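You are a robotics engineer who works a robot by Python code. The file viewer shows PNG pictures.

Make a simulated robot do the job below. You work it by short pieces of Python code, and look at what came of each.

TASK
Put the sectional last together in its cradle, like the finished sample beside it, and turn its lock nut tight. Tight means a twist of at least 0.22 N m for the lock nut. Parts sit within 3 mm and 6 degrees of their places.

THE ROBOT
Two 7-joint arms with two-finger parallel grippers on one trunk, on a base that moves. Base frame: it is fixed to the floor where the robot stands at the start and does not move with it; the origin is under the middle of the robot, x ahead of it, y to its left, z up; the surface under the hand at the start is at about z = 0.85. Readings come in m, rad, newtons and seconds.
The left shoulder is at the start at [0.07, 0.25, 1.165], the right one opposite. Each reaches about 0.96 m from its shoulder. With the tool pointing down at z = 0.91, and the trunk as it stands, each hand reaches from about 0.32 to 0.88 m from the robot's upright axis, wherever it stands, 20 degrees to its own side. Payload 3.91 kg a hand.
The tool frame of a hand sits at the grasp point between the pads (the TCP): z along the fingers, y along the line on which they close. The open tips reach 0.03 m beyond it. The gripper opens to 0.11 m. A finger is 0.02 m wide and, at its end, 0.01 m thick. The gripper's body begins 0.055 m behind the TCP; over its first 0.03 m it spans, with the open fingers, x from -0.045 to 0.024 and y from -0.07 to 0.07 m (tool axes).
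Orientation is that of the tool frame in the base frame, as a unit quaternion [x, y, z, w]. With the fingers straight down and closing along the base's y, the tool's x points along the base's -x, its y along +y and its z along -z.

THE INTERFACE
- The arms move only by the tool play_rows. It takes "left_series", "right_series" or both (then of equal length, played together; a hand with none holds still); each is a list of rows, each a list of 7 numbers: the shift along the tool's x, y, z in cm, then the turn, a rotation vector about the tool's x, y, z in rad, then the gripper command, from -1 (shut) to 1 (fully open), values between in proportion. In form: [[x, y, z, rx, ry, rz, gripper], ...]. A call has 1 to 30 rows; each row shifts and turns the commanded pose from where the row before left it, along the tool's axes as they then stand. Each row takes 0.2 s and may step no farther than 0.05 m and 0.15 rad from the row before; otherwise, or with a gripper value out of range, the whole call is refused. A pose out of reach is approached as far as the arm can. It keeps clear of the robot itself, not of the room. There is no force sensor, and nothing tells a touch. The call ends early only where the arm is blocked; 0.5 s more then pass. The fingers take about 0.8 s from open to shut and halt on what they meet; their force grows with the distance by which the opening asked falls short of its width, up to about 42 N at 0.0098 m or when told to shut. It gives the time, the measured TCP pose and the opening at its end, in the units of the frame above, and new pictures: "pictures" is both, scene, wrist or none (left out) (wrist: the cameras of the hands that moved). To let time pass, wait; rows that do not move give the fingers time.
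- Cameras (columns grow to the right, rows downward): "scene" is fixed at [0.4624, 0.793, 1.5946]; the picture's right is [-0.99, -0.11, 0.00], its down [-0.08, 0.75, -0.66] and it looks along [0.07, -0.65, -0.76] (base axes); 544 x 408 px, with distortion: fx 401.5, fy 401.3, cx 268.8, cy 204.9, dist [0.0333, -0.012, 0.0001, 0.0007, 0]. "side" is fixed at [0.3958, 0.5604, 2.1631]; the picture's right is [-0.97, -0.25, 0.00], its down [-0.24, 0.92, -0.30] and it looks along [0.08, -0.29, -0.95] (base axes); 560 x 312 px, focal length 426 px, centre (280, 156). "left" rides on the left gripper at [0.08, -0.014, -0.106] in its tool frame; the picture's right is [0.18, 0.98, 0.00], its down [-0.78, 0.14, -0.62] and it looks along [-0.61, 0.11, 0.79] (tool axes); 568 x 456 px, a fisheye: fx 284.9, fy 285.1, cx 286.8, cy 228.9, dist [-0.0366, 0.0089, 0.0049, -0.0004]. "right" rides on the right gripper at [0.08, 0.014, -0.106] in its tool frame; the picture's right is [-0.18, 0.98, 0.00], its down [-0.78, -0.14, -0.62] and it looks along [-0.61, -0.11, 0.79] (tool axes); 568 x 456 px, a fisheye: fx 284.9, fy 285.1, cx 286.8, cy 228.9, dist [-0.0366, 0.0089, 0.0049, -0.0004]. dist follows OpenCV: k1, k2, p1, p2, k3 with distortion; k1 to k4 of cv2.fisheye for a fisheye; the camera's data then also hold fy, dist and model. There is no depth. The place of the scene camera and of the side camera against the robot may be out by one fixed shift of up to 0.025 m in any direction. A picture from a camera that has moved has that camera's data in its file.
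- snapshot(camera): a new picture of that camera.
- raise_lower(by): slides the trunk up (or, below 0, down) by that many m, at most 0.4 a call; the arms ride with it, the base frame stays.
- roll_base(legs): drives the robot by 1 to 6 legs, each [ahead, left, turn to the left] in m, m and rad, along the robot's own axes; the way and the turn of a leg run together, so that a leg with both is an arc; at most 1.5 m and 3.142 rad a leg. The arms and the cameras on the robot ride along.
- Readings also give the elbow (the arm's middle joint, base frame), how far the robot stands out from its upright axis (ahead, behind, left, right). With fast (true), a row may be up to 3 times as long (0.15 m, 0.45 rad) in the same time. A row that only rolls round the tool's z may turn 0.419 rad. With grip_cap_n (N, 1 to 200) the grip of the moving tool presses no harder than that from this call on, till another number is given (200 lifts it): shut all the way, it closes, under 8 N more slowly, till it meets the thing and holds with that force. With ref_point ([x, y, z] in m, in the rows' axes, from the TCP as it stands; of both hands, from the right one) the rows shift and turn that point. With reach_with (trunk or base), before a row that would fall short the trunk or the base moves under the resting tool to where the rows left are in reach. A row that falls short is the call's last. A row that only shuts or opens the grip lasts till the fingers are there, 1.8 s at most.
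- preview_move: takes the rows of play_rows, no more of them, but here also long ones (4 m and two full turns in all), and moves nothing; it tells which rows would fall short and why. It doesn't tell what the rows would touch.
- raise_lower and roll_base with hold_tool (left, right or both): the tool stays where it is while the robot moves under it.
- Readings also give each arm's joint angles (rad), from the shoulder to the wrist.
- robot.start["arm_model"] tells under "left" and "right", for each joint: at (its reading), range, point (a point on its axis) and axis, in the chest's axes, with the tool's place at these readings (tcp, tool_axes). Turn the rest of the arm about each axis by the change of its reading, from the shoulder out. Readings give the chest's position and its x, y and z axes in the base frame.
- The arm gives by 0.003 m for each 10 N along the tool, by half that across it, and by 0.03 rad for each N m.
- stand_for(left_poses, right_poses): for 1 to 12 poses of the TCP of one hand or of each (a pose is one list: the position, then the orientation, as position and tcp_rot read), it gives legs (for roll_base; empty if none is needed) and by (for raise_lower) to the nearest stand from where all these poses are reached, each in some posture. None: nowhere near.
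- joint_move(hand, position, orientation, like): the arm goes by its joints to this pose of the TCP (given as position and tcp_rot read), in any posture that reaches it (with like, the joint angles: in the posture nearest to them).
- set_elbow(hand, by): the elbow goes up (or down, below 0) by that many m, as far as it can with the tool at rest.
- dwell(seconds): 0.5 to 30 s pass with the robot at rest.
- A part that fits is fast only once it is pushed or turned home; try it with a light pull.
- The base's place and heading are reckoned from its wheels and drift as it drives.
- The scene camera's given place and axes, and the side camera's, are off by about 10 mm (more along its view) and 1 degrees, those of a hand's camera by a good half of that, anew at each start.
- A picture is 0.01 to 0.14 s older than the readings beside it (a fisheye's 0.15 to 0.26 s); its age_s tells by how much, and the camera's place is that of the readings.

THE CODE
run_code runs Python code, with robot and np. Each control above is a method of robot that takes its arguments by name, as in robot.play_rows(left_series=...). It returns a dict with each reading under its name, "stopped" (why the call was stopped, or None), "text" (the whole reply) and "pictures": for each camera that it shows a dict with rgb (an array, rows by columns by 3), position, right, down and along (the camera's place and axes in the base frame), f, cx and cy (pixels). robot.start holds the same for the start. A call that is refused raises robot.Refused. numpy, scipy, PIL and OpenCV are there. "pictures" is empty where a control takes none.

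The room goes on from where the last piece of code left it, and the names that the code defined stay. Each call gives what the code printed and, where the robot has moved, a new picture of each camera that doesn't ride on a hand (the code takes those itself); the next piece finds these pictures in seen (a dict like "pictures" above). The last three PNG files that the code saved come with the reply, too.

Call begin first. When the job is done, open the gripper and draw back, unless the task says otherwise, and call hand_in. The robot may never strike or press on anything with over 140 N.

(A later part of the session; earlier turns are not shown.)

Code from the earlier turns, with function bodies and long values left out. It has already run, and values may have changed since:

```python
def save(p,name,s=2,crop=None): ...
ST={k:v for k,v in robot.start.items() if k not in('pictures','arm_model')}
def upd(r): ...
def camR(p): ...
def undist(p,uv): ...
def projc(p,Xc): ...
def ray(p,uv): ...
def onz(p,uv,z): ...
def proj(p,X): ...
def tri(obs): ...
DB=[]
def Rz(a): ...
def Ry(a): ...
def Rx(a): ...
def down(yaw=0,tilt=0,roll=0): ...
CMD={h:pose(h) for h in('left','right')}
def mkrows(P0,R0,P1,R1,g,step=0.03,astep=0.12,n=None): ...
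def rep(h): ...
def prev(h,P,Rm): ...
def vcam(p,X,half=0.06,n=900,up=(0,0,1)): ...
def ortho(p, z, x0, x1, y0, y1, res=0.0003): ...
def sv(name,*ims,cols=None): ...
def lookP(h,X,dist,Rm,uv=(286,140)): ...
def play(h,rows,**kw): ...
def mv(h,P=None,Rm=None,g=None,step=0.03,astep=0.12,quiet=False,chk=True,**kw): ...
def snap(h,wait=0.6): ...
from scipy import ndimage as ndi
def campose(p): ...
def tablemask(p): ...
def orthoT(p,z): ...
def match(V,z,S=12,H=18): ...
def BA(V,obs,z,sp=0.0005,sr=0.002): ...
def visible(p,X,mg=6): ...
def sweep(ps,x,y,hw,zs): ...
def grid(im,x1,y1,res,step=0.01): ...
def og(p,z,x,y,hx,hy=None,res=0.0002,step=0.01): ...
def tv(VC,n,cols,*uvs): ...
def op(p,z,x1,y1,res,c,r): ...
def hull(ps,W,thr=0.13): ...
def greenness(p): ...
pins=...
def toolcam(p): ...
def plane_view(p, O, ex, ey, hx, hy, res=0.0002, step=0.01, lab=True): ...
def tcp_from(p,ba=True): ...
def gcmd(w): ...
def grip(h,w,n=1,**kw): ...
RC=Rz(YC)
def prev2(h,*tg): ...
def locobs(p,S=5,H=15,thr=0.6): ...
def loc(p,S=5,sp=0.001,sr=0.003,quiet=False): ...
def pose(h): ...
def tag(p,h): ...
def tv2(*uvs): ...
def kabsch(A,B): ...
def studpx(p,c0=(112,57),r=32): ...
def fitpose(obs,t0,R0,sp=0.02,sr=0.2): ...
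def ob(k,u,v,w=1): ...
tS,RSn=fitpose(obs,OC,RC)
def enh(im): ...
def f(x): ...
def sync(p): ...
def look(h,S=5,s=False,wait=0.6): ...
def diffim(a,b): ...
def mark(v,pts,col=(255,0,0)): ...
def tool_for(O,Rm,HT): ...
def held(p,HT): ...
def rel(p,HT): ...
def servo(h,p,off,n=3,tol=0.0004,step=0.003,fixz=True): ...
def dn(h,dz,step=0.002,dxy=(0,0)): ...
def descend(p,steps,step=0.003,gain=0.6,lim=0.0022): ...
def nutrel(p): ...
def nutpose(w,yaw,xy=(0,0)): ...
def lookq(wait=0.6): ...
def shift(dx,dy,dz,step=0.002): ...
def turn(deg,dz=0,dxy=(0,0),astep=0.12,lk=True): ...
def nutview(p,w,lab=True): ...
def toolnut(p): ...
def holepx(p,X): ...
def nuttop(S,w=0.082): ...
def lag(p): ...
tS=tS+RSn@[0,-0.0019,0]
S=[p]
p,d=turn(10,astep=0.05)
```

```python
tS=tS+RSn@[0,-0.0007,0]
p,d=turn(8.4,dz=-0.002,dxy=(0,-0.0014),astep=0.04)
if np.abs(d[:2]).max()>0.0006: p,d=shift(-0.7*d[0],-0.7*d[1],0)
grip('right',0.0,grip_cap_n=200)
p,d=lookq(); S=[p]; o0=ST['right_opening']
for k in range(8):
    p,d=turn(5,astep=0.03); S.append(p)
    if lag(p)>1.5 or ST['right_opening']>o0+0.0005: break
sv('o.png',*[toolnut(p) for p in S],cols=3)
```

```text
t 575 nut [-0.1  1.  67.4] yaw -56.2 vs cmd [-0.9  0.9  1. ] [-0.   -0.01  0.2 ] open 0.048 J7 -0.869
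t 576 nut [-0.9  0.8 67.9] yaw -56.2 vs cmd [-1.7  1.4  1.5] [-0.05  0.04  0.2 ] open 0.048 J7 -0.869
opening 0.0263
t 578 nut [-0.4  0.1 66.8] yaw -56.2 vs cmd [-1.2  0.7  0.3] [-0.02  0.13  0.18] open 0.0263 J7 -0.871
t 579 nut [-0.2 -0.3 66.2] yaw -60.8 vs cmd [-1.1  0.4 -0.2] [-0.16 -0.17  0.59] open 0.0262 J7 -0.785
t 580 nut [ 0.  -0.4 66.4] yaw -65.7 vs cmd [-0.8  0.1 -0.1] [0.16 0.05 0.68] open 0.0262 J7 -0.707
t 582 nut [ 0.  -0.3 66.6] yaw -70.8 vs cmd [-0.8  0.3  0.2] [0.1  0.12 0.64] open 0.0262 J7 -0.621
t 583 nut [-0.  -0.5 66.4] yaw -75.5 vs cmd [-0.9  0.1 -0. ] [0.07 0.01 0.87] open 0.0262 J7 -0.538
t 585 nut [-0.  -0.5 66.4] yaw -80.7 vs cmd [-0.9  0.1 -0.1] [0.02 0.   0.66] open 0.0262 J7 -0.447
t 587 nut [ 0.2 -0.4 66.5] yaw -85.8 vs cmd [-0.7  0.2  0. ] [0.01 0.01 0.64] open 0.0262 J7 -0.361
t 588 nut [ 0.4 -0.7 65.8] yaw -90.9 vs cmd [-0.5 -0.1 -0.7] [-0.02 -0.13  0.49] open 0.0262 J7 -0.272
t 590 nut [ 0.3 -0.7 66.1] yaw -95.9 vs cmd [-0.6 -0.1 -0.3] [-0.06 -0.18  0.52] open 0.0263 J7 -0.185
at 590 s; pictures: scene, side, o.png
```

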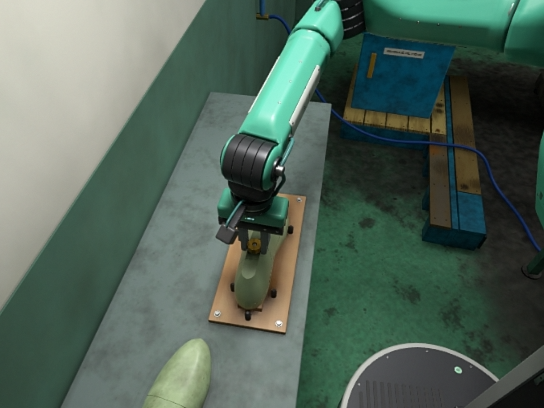

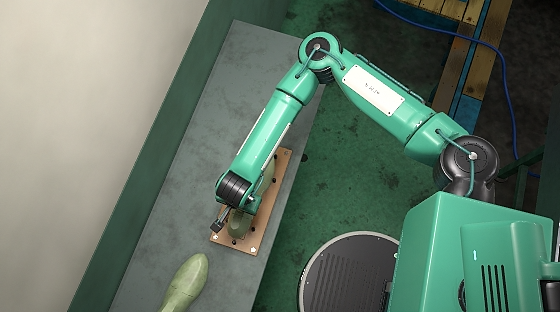

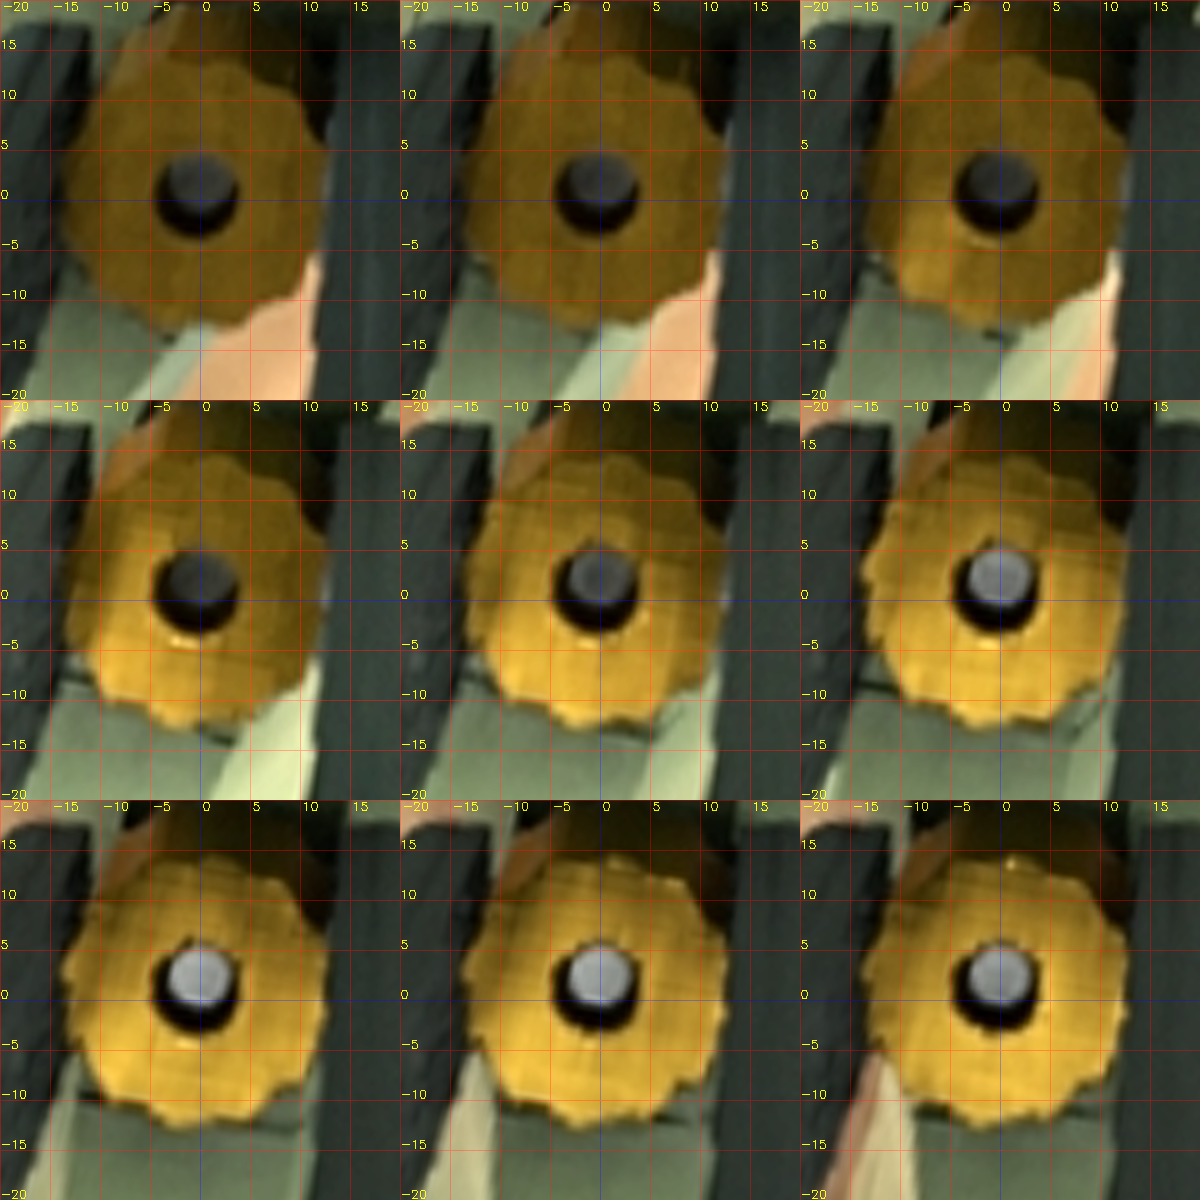

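```python
S=[p]
for k in range(8):
    p,d=turn(5,astep=0.03); S.append(p)
    if lag(p)>1.5 or ST['right_opening']>o0+0.0005: break
sv('o.png',*[toolnut(p) for p in S],cols=3)
```

```text
t 591 nut [ 0.2 -0.6 66. ] yaw -100.9 vs cmd [-0.7  0.1 -0.4] [-0.26 -0.03  0.53] open 0.0263 J7 -0.099
t 593 nut [ 0.3 -0.2 66.2] yaw -105.8 vs cmd [-0.6  0.4 -0.2] [-0.1  -0.08  0.57] open 0.0263 J7 -0.014
t 594 nut [ 0.1 -0.2 66.4] yaw -110.9 vs cmd [-0.7  0.5 -0.1] [-0.21 -0.04  0.51] open 0.0263 J7 0.073
t 596 nut [ 0.3 -0.6 66.4] yaw -115.7 vs cmd [-0.6  0.  -0.1] [0.04 0.02 0.69] open 0.0264 J7 0.154
t 597 nut [ 0.4 -0.2 66.3] yaw -120.9 vs cmd [-0.3  0.4 -0.2] [-0.11  0.2   0.49] open 0.0267 J7 0.239
t 598 nut [ 0.  -0.1 66.2] yaw -126.0 vs cmd [-0.9  0.5 -0.2] [ 0.05 -0.17  0.4 ] open 0.0267 J7 0.33
t 600 nut [-0.4 -0.2 66.2] yaw -130.9 vs cmd [-1.3  0.3 -0.3] [ 0.09 -0.12  0.54] open 0.0267 J7 0.415
t 601 nut [-0.4 -0.3 66.7] yaw -136.1 vs cmd [-1.3  0.2  0.3] [ 0.15 -0.12  0.33] open 0.0267 J7 0.506
at 601 s; pictures: scene, side, o.png
```

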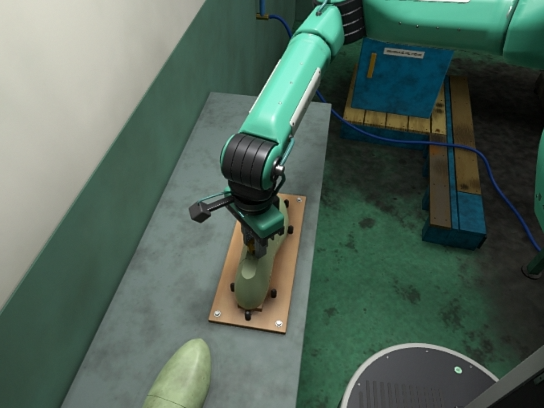

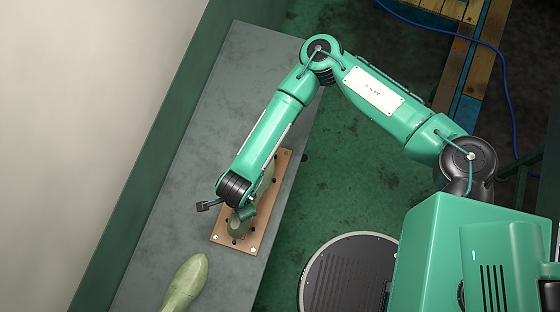

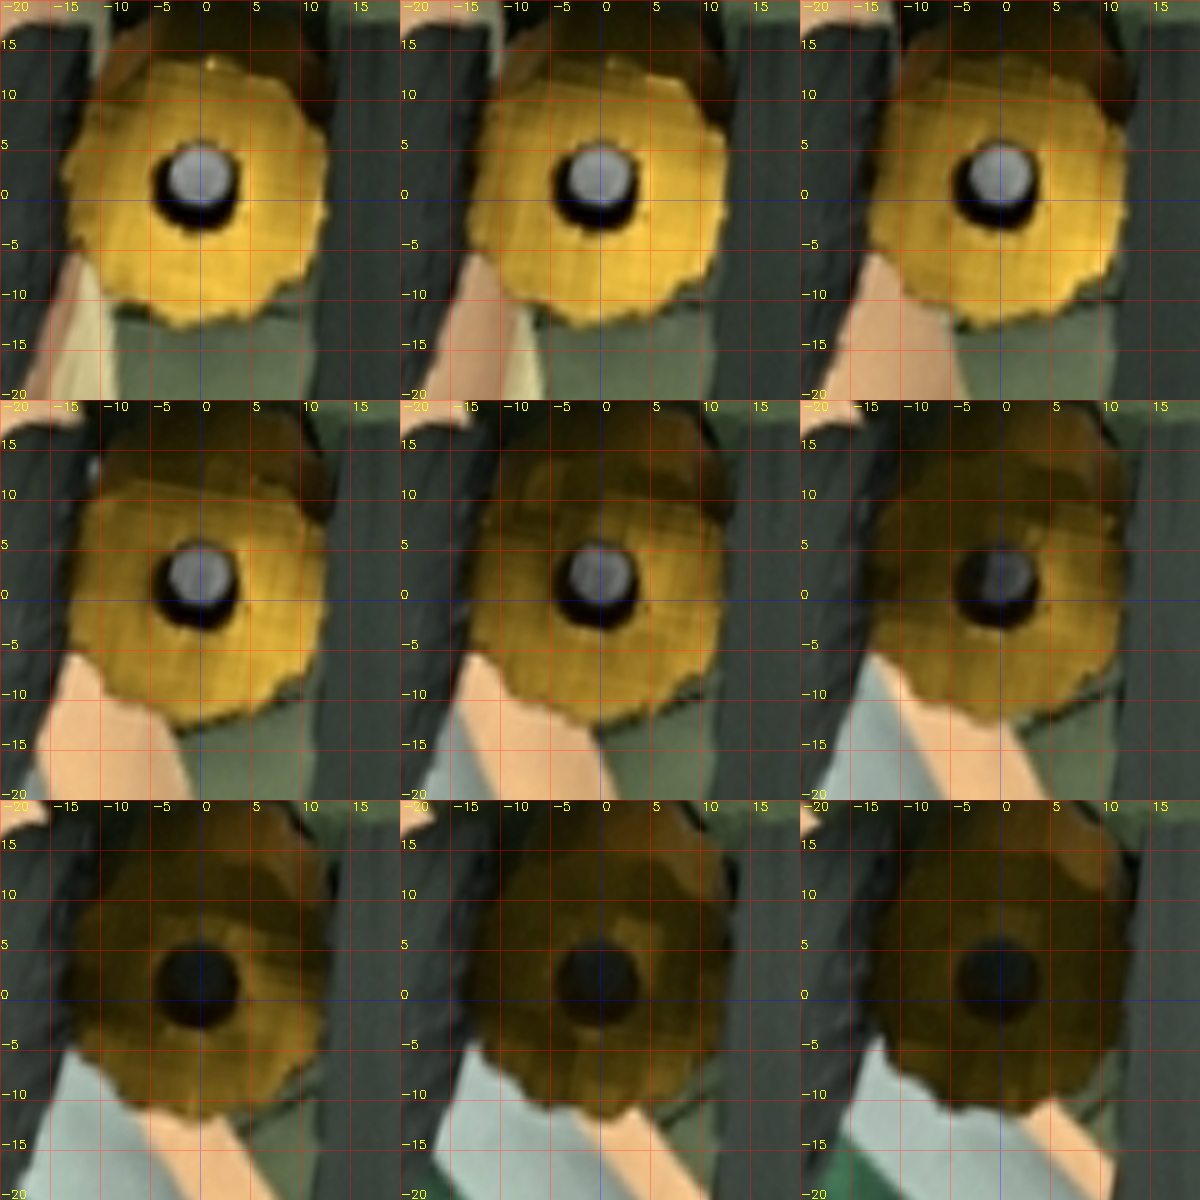

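```python
S=[p]
for k in range(5):
    p,d=turn(3,astep=0.02); S.append(p)
y0=lag(p)
grip('right',0.048)
p,d=lookq(); S.append(p)
print('spring-back deg',y0-lag(p),'-> N m',np.radians(y0-lag(p))/0.03)
sv('o.png',*[toolnut(p) for p in S],cols=4)
```

```text
t 603 nut [-0.6 -0.4 66.9] yaw -139.0 vs cmd [-1.6  0.1  0.5] [ 0.2  -0.24  0.4 ] open 0.0268 J7 0.557
t 604 nut [-0.5 -0.4 66.9] yaw -142.4 vs cmd [-1.5  0.1  0.4] [ 0.3  -0.28  0.04] open 0.0263 J7 0.613
t 606 nut [-0.7 -0.5 66.9] yaw -144.8 vs cmd [-1.6 -0.   0.4] [ 0.27 -0.16  0.64] open 0.0262 J7 0.653
t 607 nut [-0.6 -0.6 67. ] yaw -148.0 vs cmd [-1.6 -0.1  0.5] [ 0.17 -0.19  0.43] open 0.0263 J7 0.709
t 608 nut [-0.5 -0.6 66.9] yaw -150.9 vs cmd [-1.4  0.   0.5] [ 0.12 -0.08  0.49] open 0.0264 J7 0.757
opening 0.0482
t 610 nut [ 0.2 -0.4 65.6] yaw -151.4 vs cmd [-0.8  0.2 -0.9] [ 0.09 -0.4   0.02] open 0.0482 J7 0.768
spring-back deg 0.4736250290309168 -> N m 0.2755438725481075
at 610 s; pictures: scene, side, o.png
```

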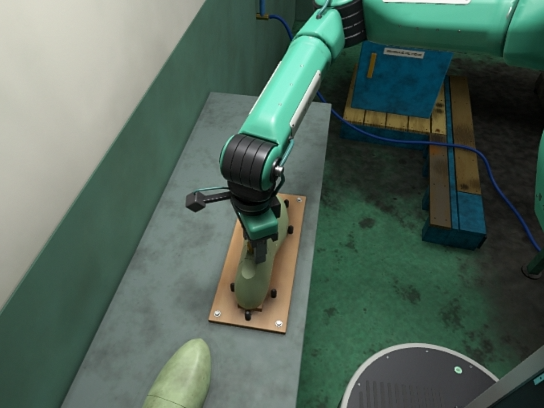

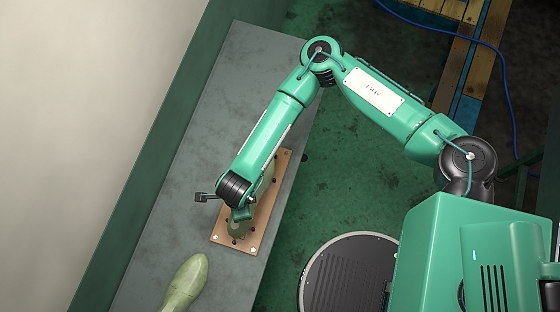

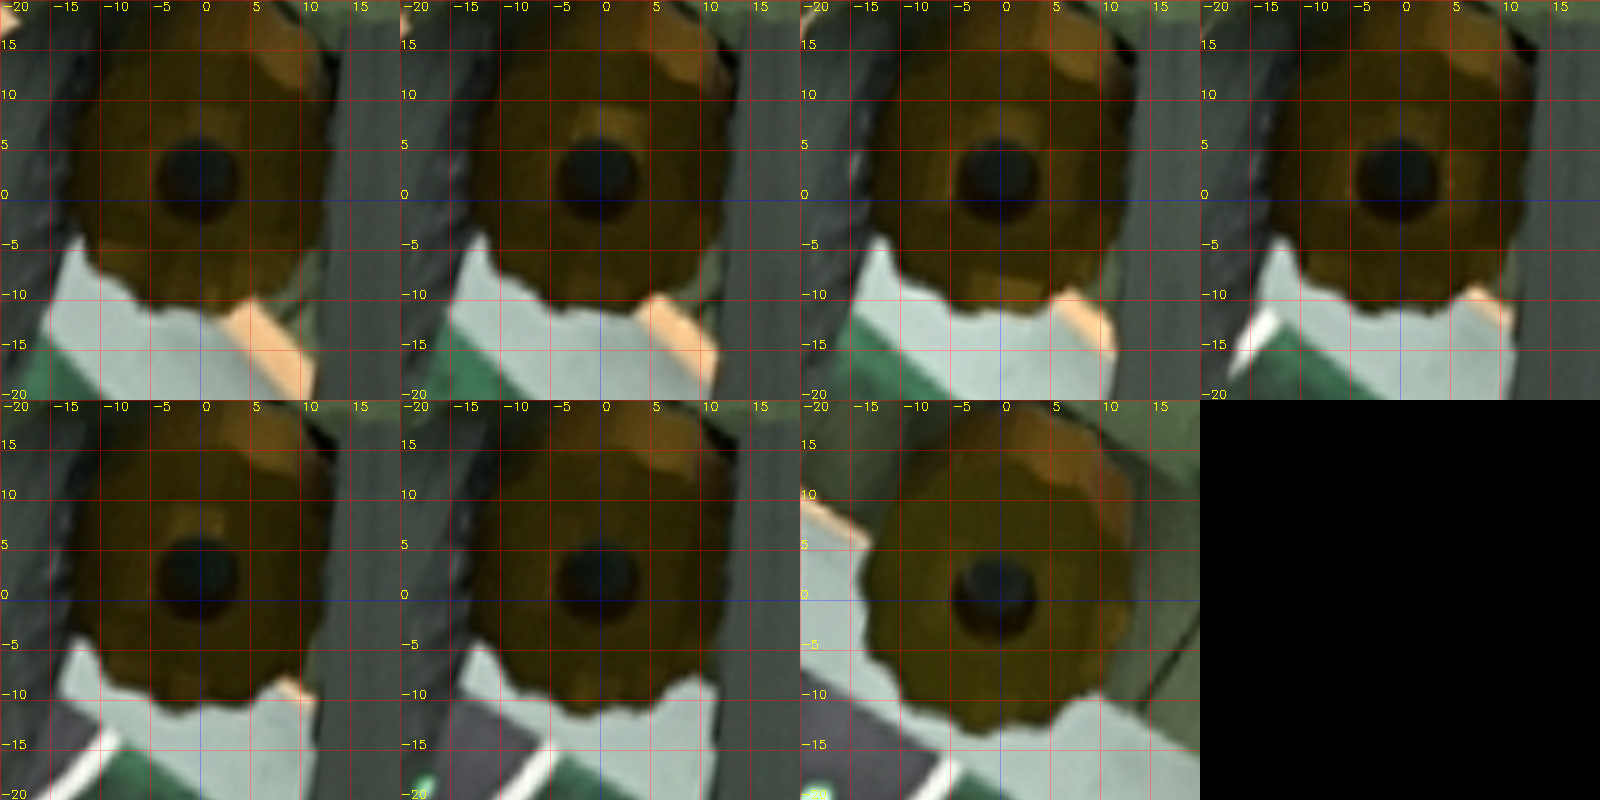

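```python
def phase(p,w=0.080):
    v,c=holepx(p,tS+RSn@[0,0,w]); C=onz(v,c,(tS+RSn@[0,0,w])[2])[0]
    o,_=campose(p); away=np.arctan2(*(C-o)[[1,0]])
    th=away+np.radians(np.arange(-75,76,1.0)); rr=np.arange(0.011,0.0165,0.0001)
    W=C+np.stack([np.outer(np.cos(th),rr),np.outer(np.sin(th),rr),np.zeros((len(th),len(rr)))],-1)
    uv=proj(p,W.reshape(-1,3)); a=p['rgb'].astype(float); y=(a[...,0]-a[...,2])/(a.sum(2)+10)
    val=ndi.map_coordinates(y,[uv[:,1],uv[:,0]],order=1).reshape(len(th),-1)
    t=(val-val[:,-8:].mean(1,keepdims=True))/(val[:,:8].mean(1,keepdims=True)-val[:,-8:].mean(1,keepdims=True)); r=np.clip(t,0,1).sum(1); r-=ndi.gaussian_filter1d(r,12)
    z=(r*np.hanning(len(r))*np.exp(12j*th)).sum(); ph=np.degrees(np.angle(z))/12
    print('lobe heading %.1f (mod 30), strength %.1f'%(ph%30,abs(z)/np.hanning(len(r)).sum()*2),'centre',np.round(RSn.T@(C-tS)*1000,1)); return ph%30
for q in DB[-45:]:
    yw=np.degrees(np.arctan2(-q['R'][1,0],-q['R'][0,0]))
    if q['open']>0.04 and -65<yw<-30: print(q['id'],round(yw,1),end=' '); phase(q)
p,d=turn(-110,dz=0.0008,astep=0.14); phase(p)
p,d=turn(6,astep=0.04); ph1=phase(p)
sv('o.png',nutview(p,0.080))
```

```text
221 -38.0 lobe heading 17.3 (mod 30), strength 3.2 centre [ 0.1  0.1 80. ]
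222 -48.2 lobe heading 17.7 (mod 30), strength 3.7 centre [ 0.2 -0.2 80. ]
223 -56.6 lobe heading 19.6 (mod 30), strength 3.4 centre [ 0.1 -0.7 80. ]
224 -56.6 lobe heading 19.9 (mod 30), strength 3.7 centre [ 0.2 -0.8 80. ]
t 614 nut [ 0.3  0.7 68.3] yaw -41.3 vs cmd [-0.5  1.4  1.1] [-0.26 -0.16  0.11] open 0.0482 J7 -1.126
lobe heading 20.8 (mod 30), strength 3.0 centre [ 0.  -0.4 80. ]
t 616 nut [ 0.1  1.  68.6] yaw -47.0 vs cmd [-0.7  1.5  1.4] [ 0.03 -0.15  0.38] open 0.0482 J7 -1.028
lobe heading 19.0 (mod 30), strength 2.9 centre [ 0.2 -0.4 80. ]
at 616 s; pictures: scene, side, o.png
```

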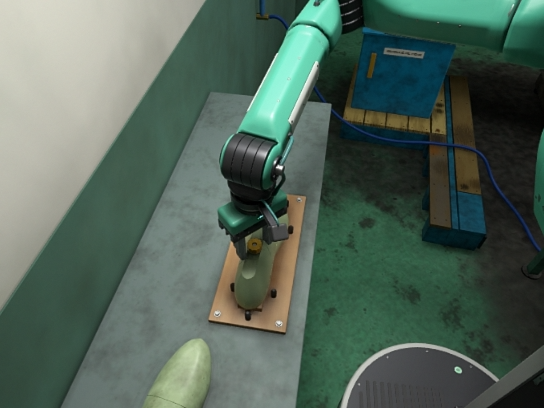

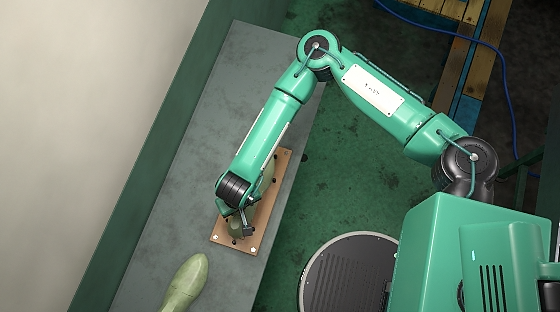

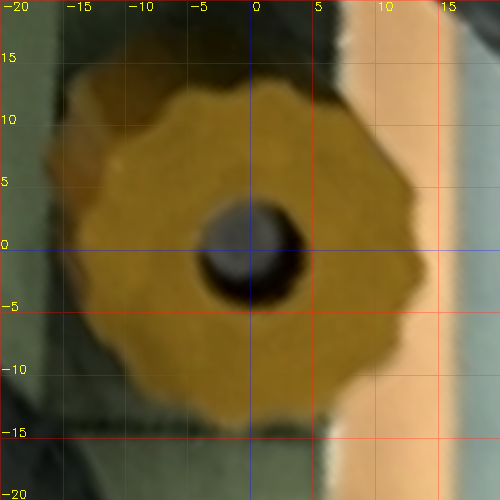

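```python
p,d=turn(8.3,dz=-0.002,dxy=(0,-0.001),astep=0.04); pha=phase(p)
if np.abs(d[:2]).max()>0.0007: p,d=shift(-0.7*d[0],-0.7*d[1],0)
grip('right',0.0,grip_cap_n=200)
p,d=lookq(); S=[p]
turn(18,astep=0.11,lk=False); rep('right')
p,d=lookq(0.5); S.append(p)
grip('right',0.048)
p,d=lookq()
p,d=turn(-18,astep=0.1); phb=phase(p); print('advance',(pha-phb+8)%30-8)
sv('o.png',*[toolnut(q) for q in S],nutview(p,0.080))
```

```text
t 617 nut [ 0.1 -0.2 66.4] yaw -55.4 vs cmd [-0.7  1.5  1.2] [-0.26 -0.1   0.3 ] open 0.0482 J7 -0.883
lobe heading 20.1 (mod 30), strength 3.3 centre [ 0.1 -0.8 80. ]
opening 0.0263
t 619 nut [ 0.4 -0.7 66.7] yaw -55.4 vs cmd [-0.5  0.8  1.5] [0.09 0.02 0.31] open 0.0263 J7 -0.885
right t=619.6 P [0.5321 0.3478 0.9927] err mm [-1.3  3.2  0.2] rot err deg [-0.28 -0.37  0.21] open 0.0273 J [1.415, 0.599, -1.782, 1.841, -1.791, 1.321, -0.576]
t 620 nut [ 0.  -0.5 66.8] yaw -73.2 vs cmd [-0.9  1.1  1.6] [-0.1  -0.22  0.45] open 0.0272 J7 -0.572
opening 0.0477
t 621 nut [-0.5 -1.1 67.3] yaw -73.3 vs cmd [-1.4  0.6  2.1] [-0.15 -0.16  0.37] open 0.0477 J7 -0.571
t 623 nut [-0.   0.2 66.5] yaw -55.8 vs cmd [-0.8  1.9  1.3] [-0.24 -0.05 -0.12] open 0.0477 J7 -0.874
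lobe heading 19.9 (mod 30), strength 3.5 centre [ 0.2 -1.2 80. ]
advance 0.25836635734362545
at 623 s; pictures: scene, side, o.png
```

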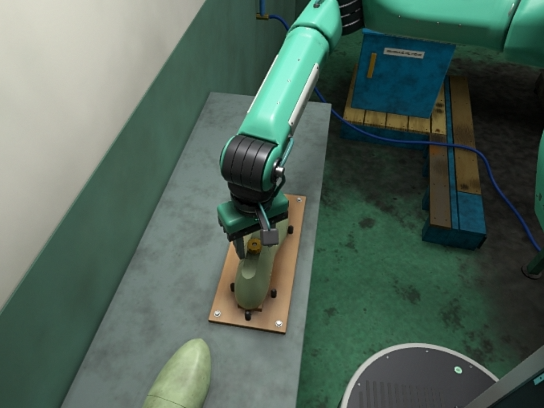

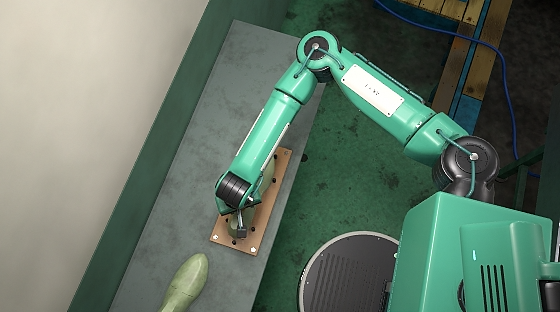

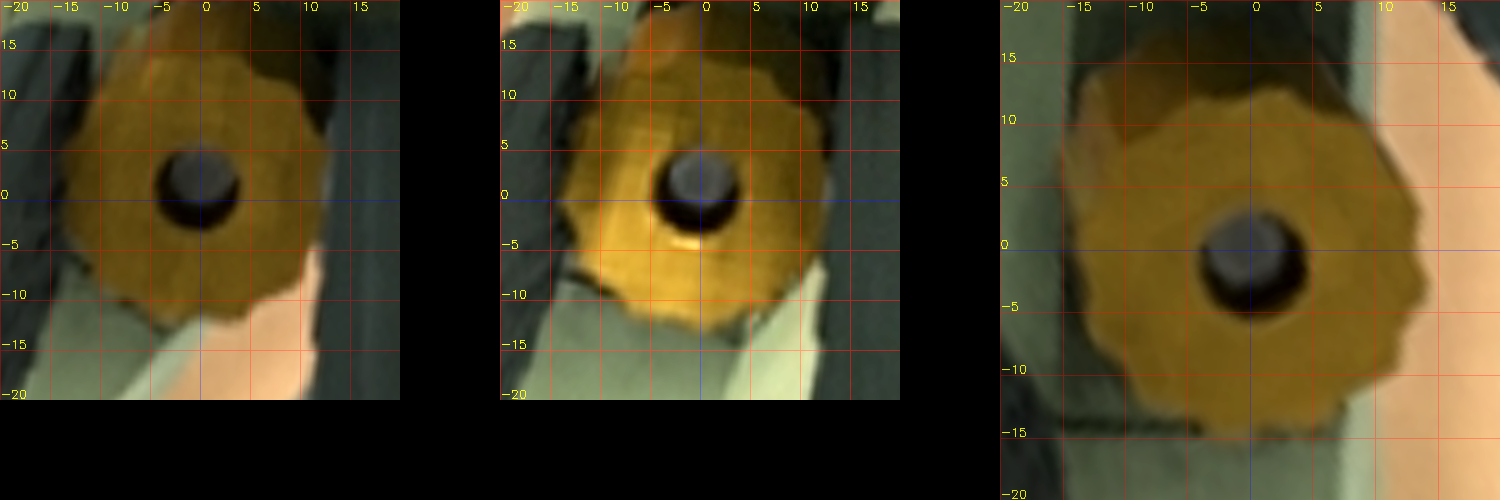

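```python
P,Rm=CMD['right']; mv('right',P+[0,0,0.05],step=0.01); mv('right',g=1.0)
FV=[]
for X,dist,yaw,tilt in (((0.53,0.30,0.90),0.27,-3,18),((0.53,0.30,0.90),0.27,-3,-28),((0.53,0.40,0.90),0.26,-93,5),((0.52,0.17,0.89),0.26,-93,22),((0.53,0.30,0.90),0.27,-183,-15)):
    Rm=down(yaw,tilt); P=lookP('right',X,dist,Rm); print(P)
    mv('right',P,Rm,astep=0.14,quiet=True); FV.append(look('right'))
OC=np.r_[pins[0],0.8969]+RC@[0.0003,-0.0905,0]
sv('v.png',*[enh(vcam(p,[0.528,0.29,0.905],0.18,1400)['rgb'][400:1000]) for p in(FV[1],FV[4])],cols=1)
sv('o.png',enh(plane_view(FV[0],OC+[0,0,0.065],RC[:,0],RC[:,1],0.03,0.075,0.00014,step=0.005)),enh(plane_view(FV[2],OC+[0,0,0.065],RC[:,0],RC[:,1],0.03,0.075,0.00014,step=0.005)),enh(plane_view(FV[3],OC+RC@[0,-0.16,-0.02],RC[:,0],RC[:,1],0.07,0.075,0.00014,step=0.005)))
```

```text
right t=624.3 P [0.5324 0.3471 1.0419] err mm [-0.8  2.4 -0.6] rot err deg [-0.42 -0.3  -0.61] open 0.0477 J [1.508, 0.618, -1.742, 1.89, -1.696, 1.393, -0.873]
right t=625.1 P [0.5332 0.3475 1.0418] err mm [ 0.   2.8 -0.7] rot err deg [ 0.1  -0.05  0.06] open 0.1096 J [1.504, 0.62, -1.74, 1.888, -1.693, 1.388, -0.887]
[0.5653 0.3015 1.0438]
loc right 255 n 322 rms 0.34 TCP [0.5638 0.3018 1.0448] vs cmd mm [-1.4  0.3  1. ] deg [-0.05  0.02 -0.13]
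[0.4513 0.3075 1.0252]
loc right 256 n 122 rms 0.40 TCP [0.4501 0.3065 1.0268] vs cmd mm [-1.2 -1.   1.7] deg [ 0.13 -0.04  0.15]
[0.5324 0.3954 1.0384]
loc right 257 n 167 rms 0.34 TCP [0.5333 0.3961 1.0403] vs cmd mm [0.8 0.6 1.9] deg [-0.31  0.03 -0.  ]
[0.5203 0.1252 1.021 ]
loc right 258 n 181 rms 0.37 TCP [0.5185 0.1251 1.0223] vs cmd mm [-1.8 -0.1  1.3] deg [ 0.15 -0.03  0.16]
[0.5786 0.2941 1.0397]
loc right 259 n 194 rms 0.34 TCP [0.5763 0.2942 1.0411] vs cmd mm [-2.3  0.1  1.4] deg [-0.06 -0.42  0.35]
at 641 s; pictures: scene, side, v.png
```

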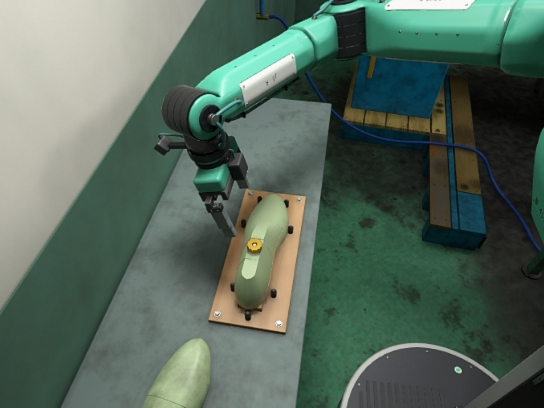

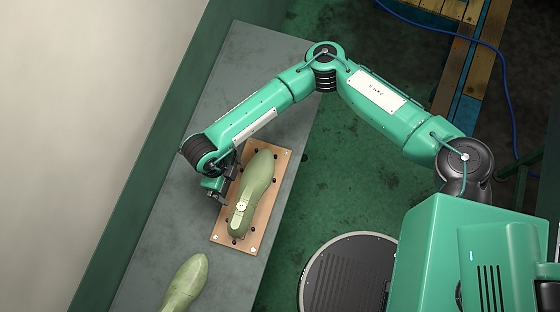

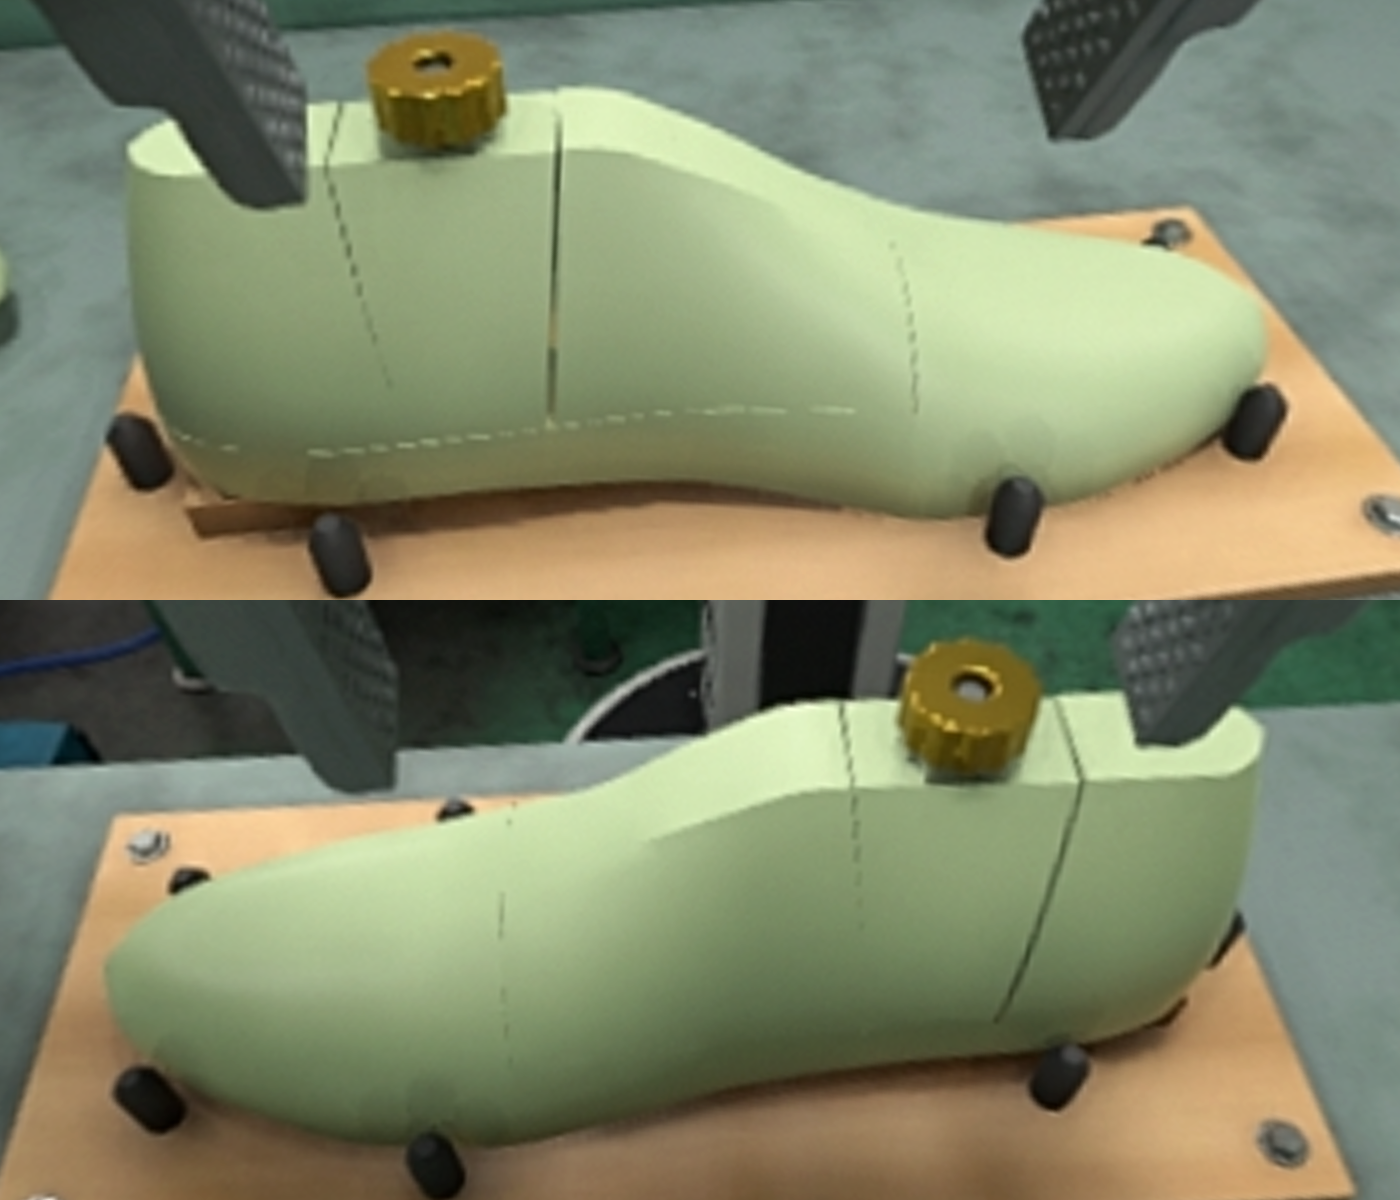

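```python
X,e=tri([holepx(p,tS+RSn@[0,0,0.08]) for p in (FV[0],FV[1],FV[2],FV[4])]); print('nut vs cradle nominal mm',RC.T@(X-OC)*1000,np.abs(e).max())
a=enh(plane_view(FV[0],OC+[0,0,0.065],-RC[:,1],RC[:,0],0.075,0.025,0.00011,step=0.005))
b=enh(plane_view(FV[2],OC+[0,0,0.065],-RC[:,1],RC[:,0],0.075,0.025,0.00011,step=0.005))
sv('o1.png',a,b,cols=1)
sv('o2.png',enh(plane_view(FV[3],OC+RC@[0,-0.16,-0.015],-RC[:,1],RC[:,0],0.075,0.065,0.00014,step=0.005)))
```

```text
nut vs cradle nominal mm [ 1.7136 -2.0536 80.2111] 3.7
at 641 s; pictures: o1.png, o2.png
```

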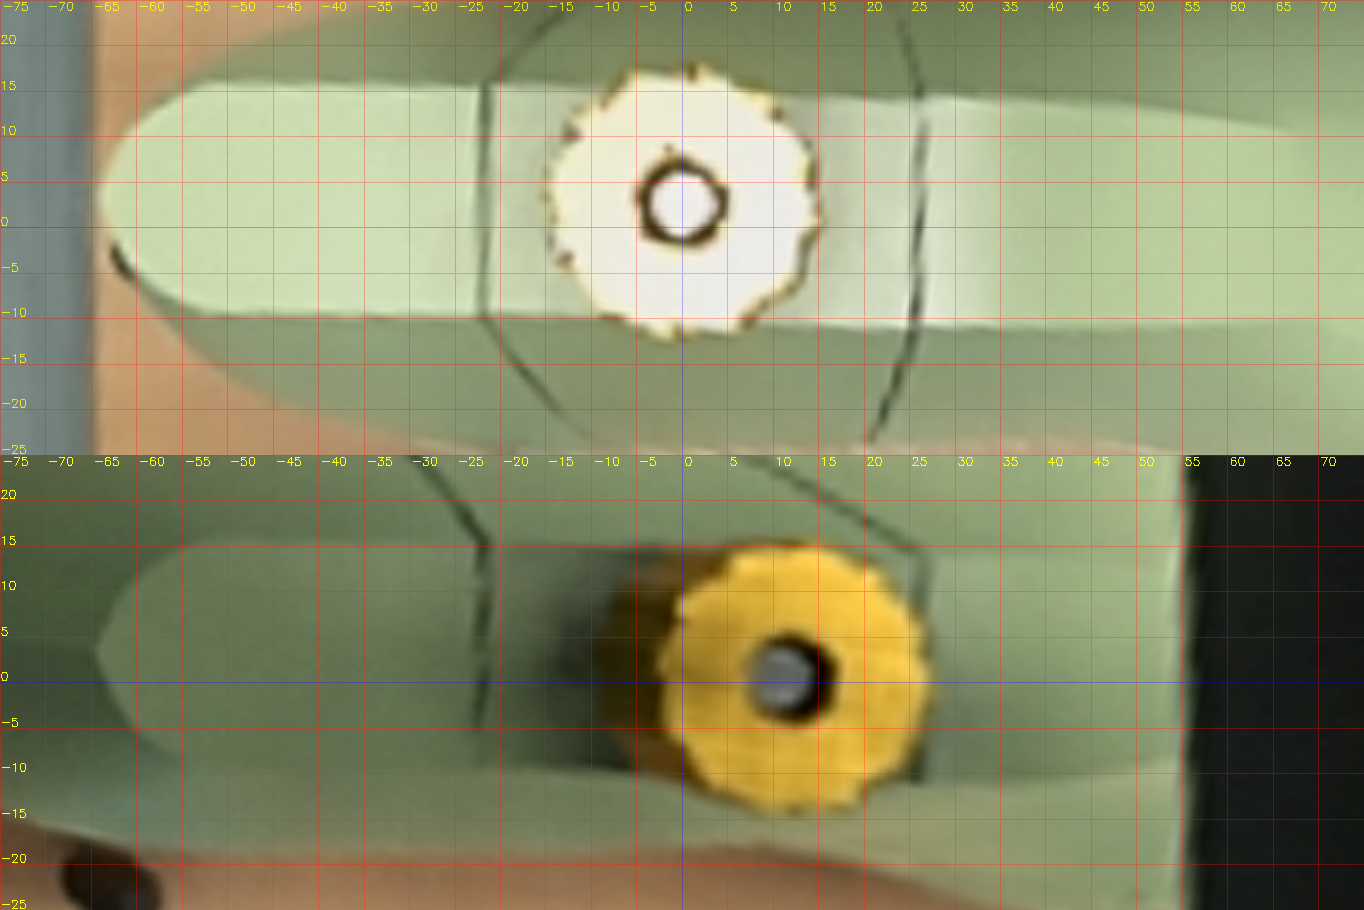

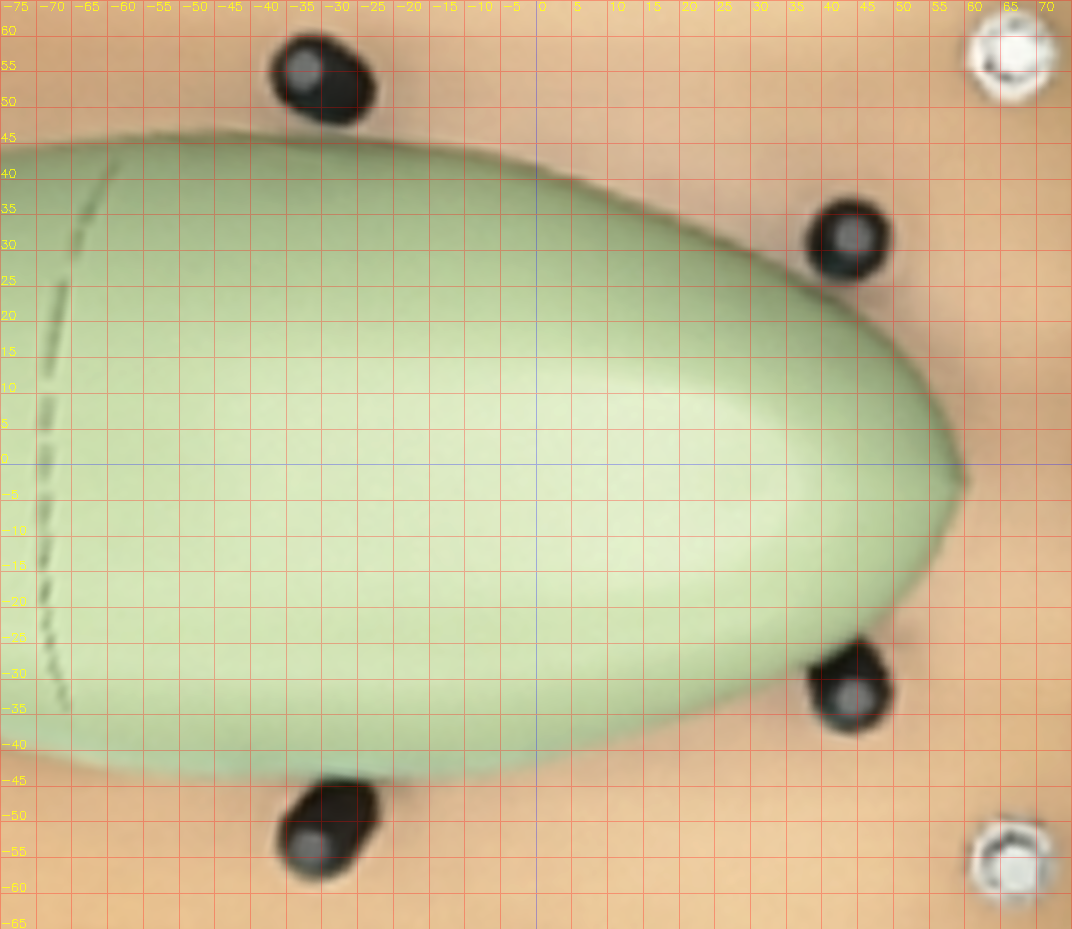

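```python
tL=OC+RC@[0.0019,-0.0021,0]; RL=RC@Rz(-1.15)
Rg=RL@down(-90); Pg=tL+RL@[0.004,-0.075,0.016]
mv('right',Pg+[0,0,0.11],Rg,astep=0.14); p=look('right',s=True)
mv('right',Pg+[0,0,0.02],Rg,step=0.012); p=look('right',s=True)
mv('right',Pg,Rg,step=0.005); p0=look('right')
grip('right',0.0,grip_cap_n=25)
pa=look('right')
def topv(p): return enh(plane_view(p,OC+RC@[0,-0.012,0.065],RC[:,0],RC[:,1],0.025,0.035,0.0001,step=0.005))
def nutv(p): return enh(plane_view(p,OC+RC@[0,0,0.0802],RC[:,0],RC[:,1],0.025,0.035,0.0001,step=0.005))
sv('o1.png',topv(p0),topv(pa),nutv(p0),nutv(pa),cols=4); save(pa,'r.png')
```

```text
right t=643.7 P [0.5294 0.2715 1.0247] err mm [-0.8  1.2  1.8] rot err deg [-0.01 -0.16 -0.27] open 0.1096 J [1.257, 0.799, -1.485, 1.93, -1.829, 1.511, -0.363]
loc right 260 n 150 rms 0.30 TCP [0.53   0.2702 1.0251] vs cmd mm [-0.2 -0.1  2.2] deg [-0.05 -0.1   0.05]
right t=646.2 P [0.5302 0.2718 0.9326] err mm [ 0.   1.5 -0.3] rot err deg [-0.09 -0.24 -0.27] open 0.1096 J [1.129, 0.759, -1.548, 1.826, -1.962, 1.381, -0.389]
loc right 261 n 124 rms 0.26 TCP [0.5307 0.2708 0.9323] vs cmd mm [ 0.5  0.4 -0.6] deg [-0.08 -0.12  0.01]
right t=648.0 P [0.5282 0.2704 0.9108] err mm [-2.   0.1 -2.1] rot err deg [ 0.32 -0.17 -0.27] open 0.1096 J [1.098, 0.754, -1.559, 1.799, -1.984, 1.344, -0.401]
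loc right 262 n 110 rms 0.28 TCP [0.5293 0.2696 0.911 ] vs cmd mm [-0.9 -0.7 -1.9] deg [ 0.3   0.07 -0.01]
opening 0.0835
loc right 263 n 112 rms 0.29 TCP [0.5292 0.2695 0.9121] vs cmd mm [-0.9 -0.9 -0.8] deg [ 0.16  0.26 -0.02]
at 651 s; pictures: scene, side, o1.png, r.png
```

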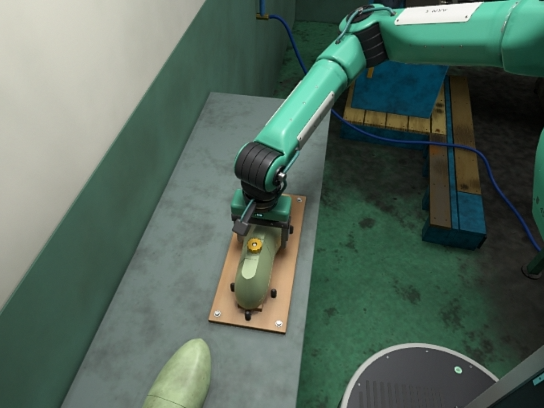

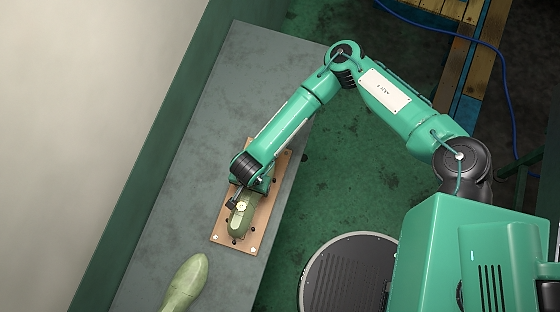

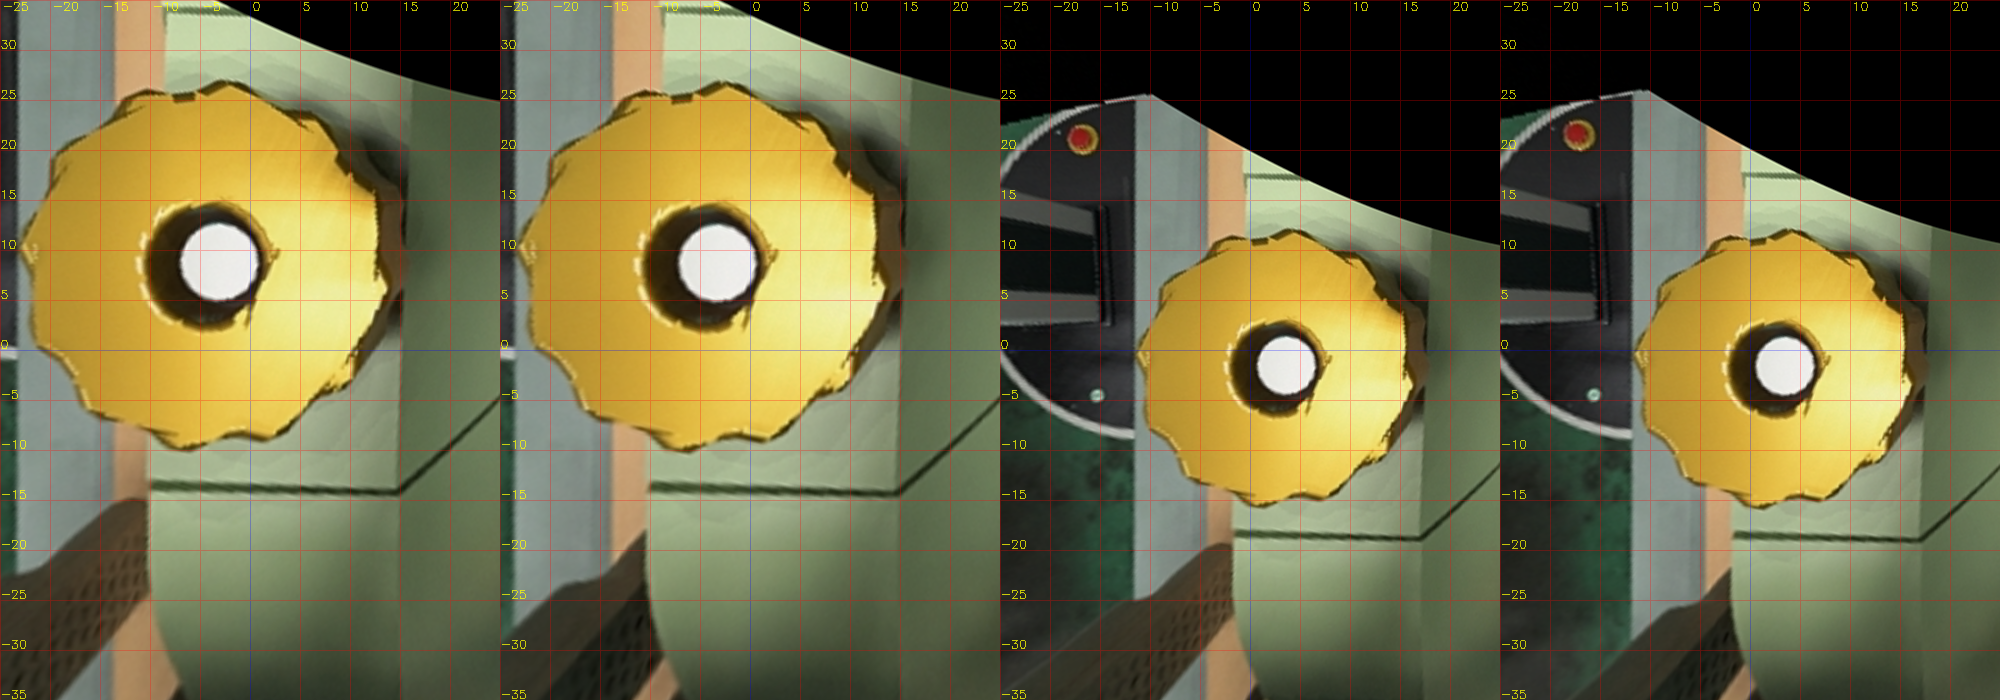

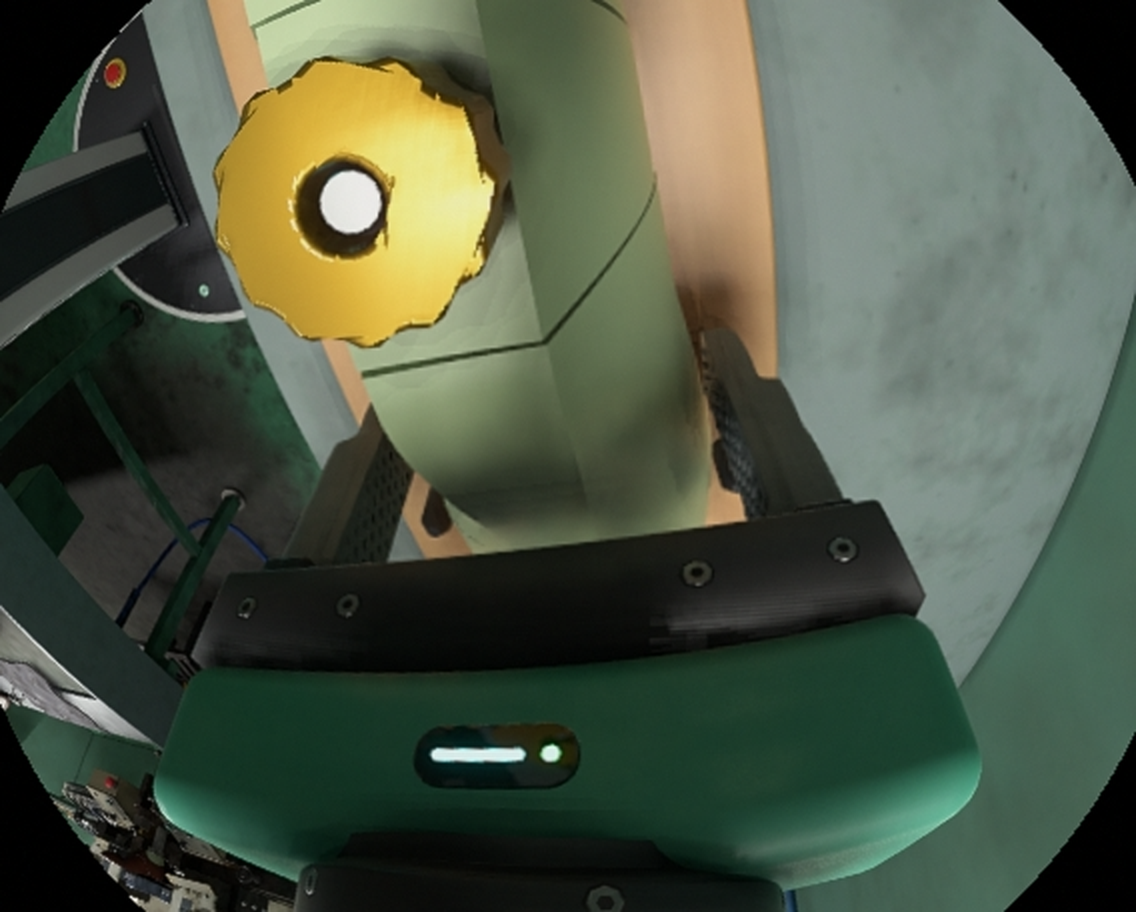

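```python
def nudge(dx,dy,dyaw,cur,dz=0):
    P,Rm=CMD['right']; c=OC+RC@[cur[0],cur[1],0]; Rr=Rz(dyaw)
    mv('right',c+Rr@(P-c)+RC@[dx,dy,dz],Rr@Rm,step=0.001,astep=0.008); return look('right')
p=nudge(-0.0023,0.0019,1.5,(0.0023,-0.0019),dz=0.0005)
sv('o1.png',topv(p),nutv(p))
```

```text
right t=651.8 P [0.5281 0.2721 0.9125] err mm [-1.8 -0.2 -0.9] rot err deg [ 0.16 -0.   -0.55] open 0.0835 J [1.101, 0.749, -1.56, 1.798, -1.983, 1.351, -0.419]
loc right 264 n 112 rms 0.29 TCP [0.5294 0.2713 0.9118] vs cmd mm [-0.6 -1.1 -1.6] deg [ 0.07  0.24 -0.18]
at 652 s; pictures: scene, side, o1.png
```

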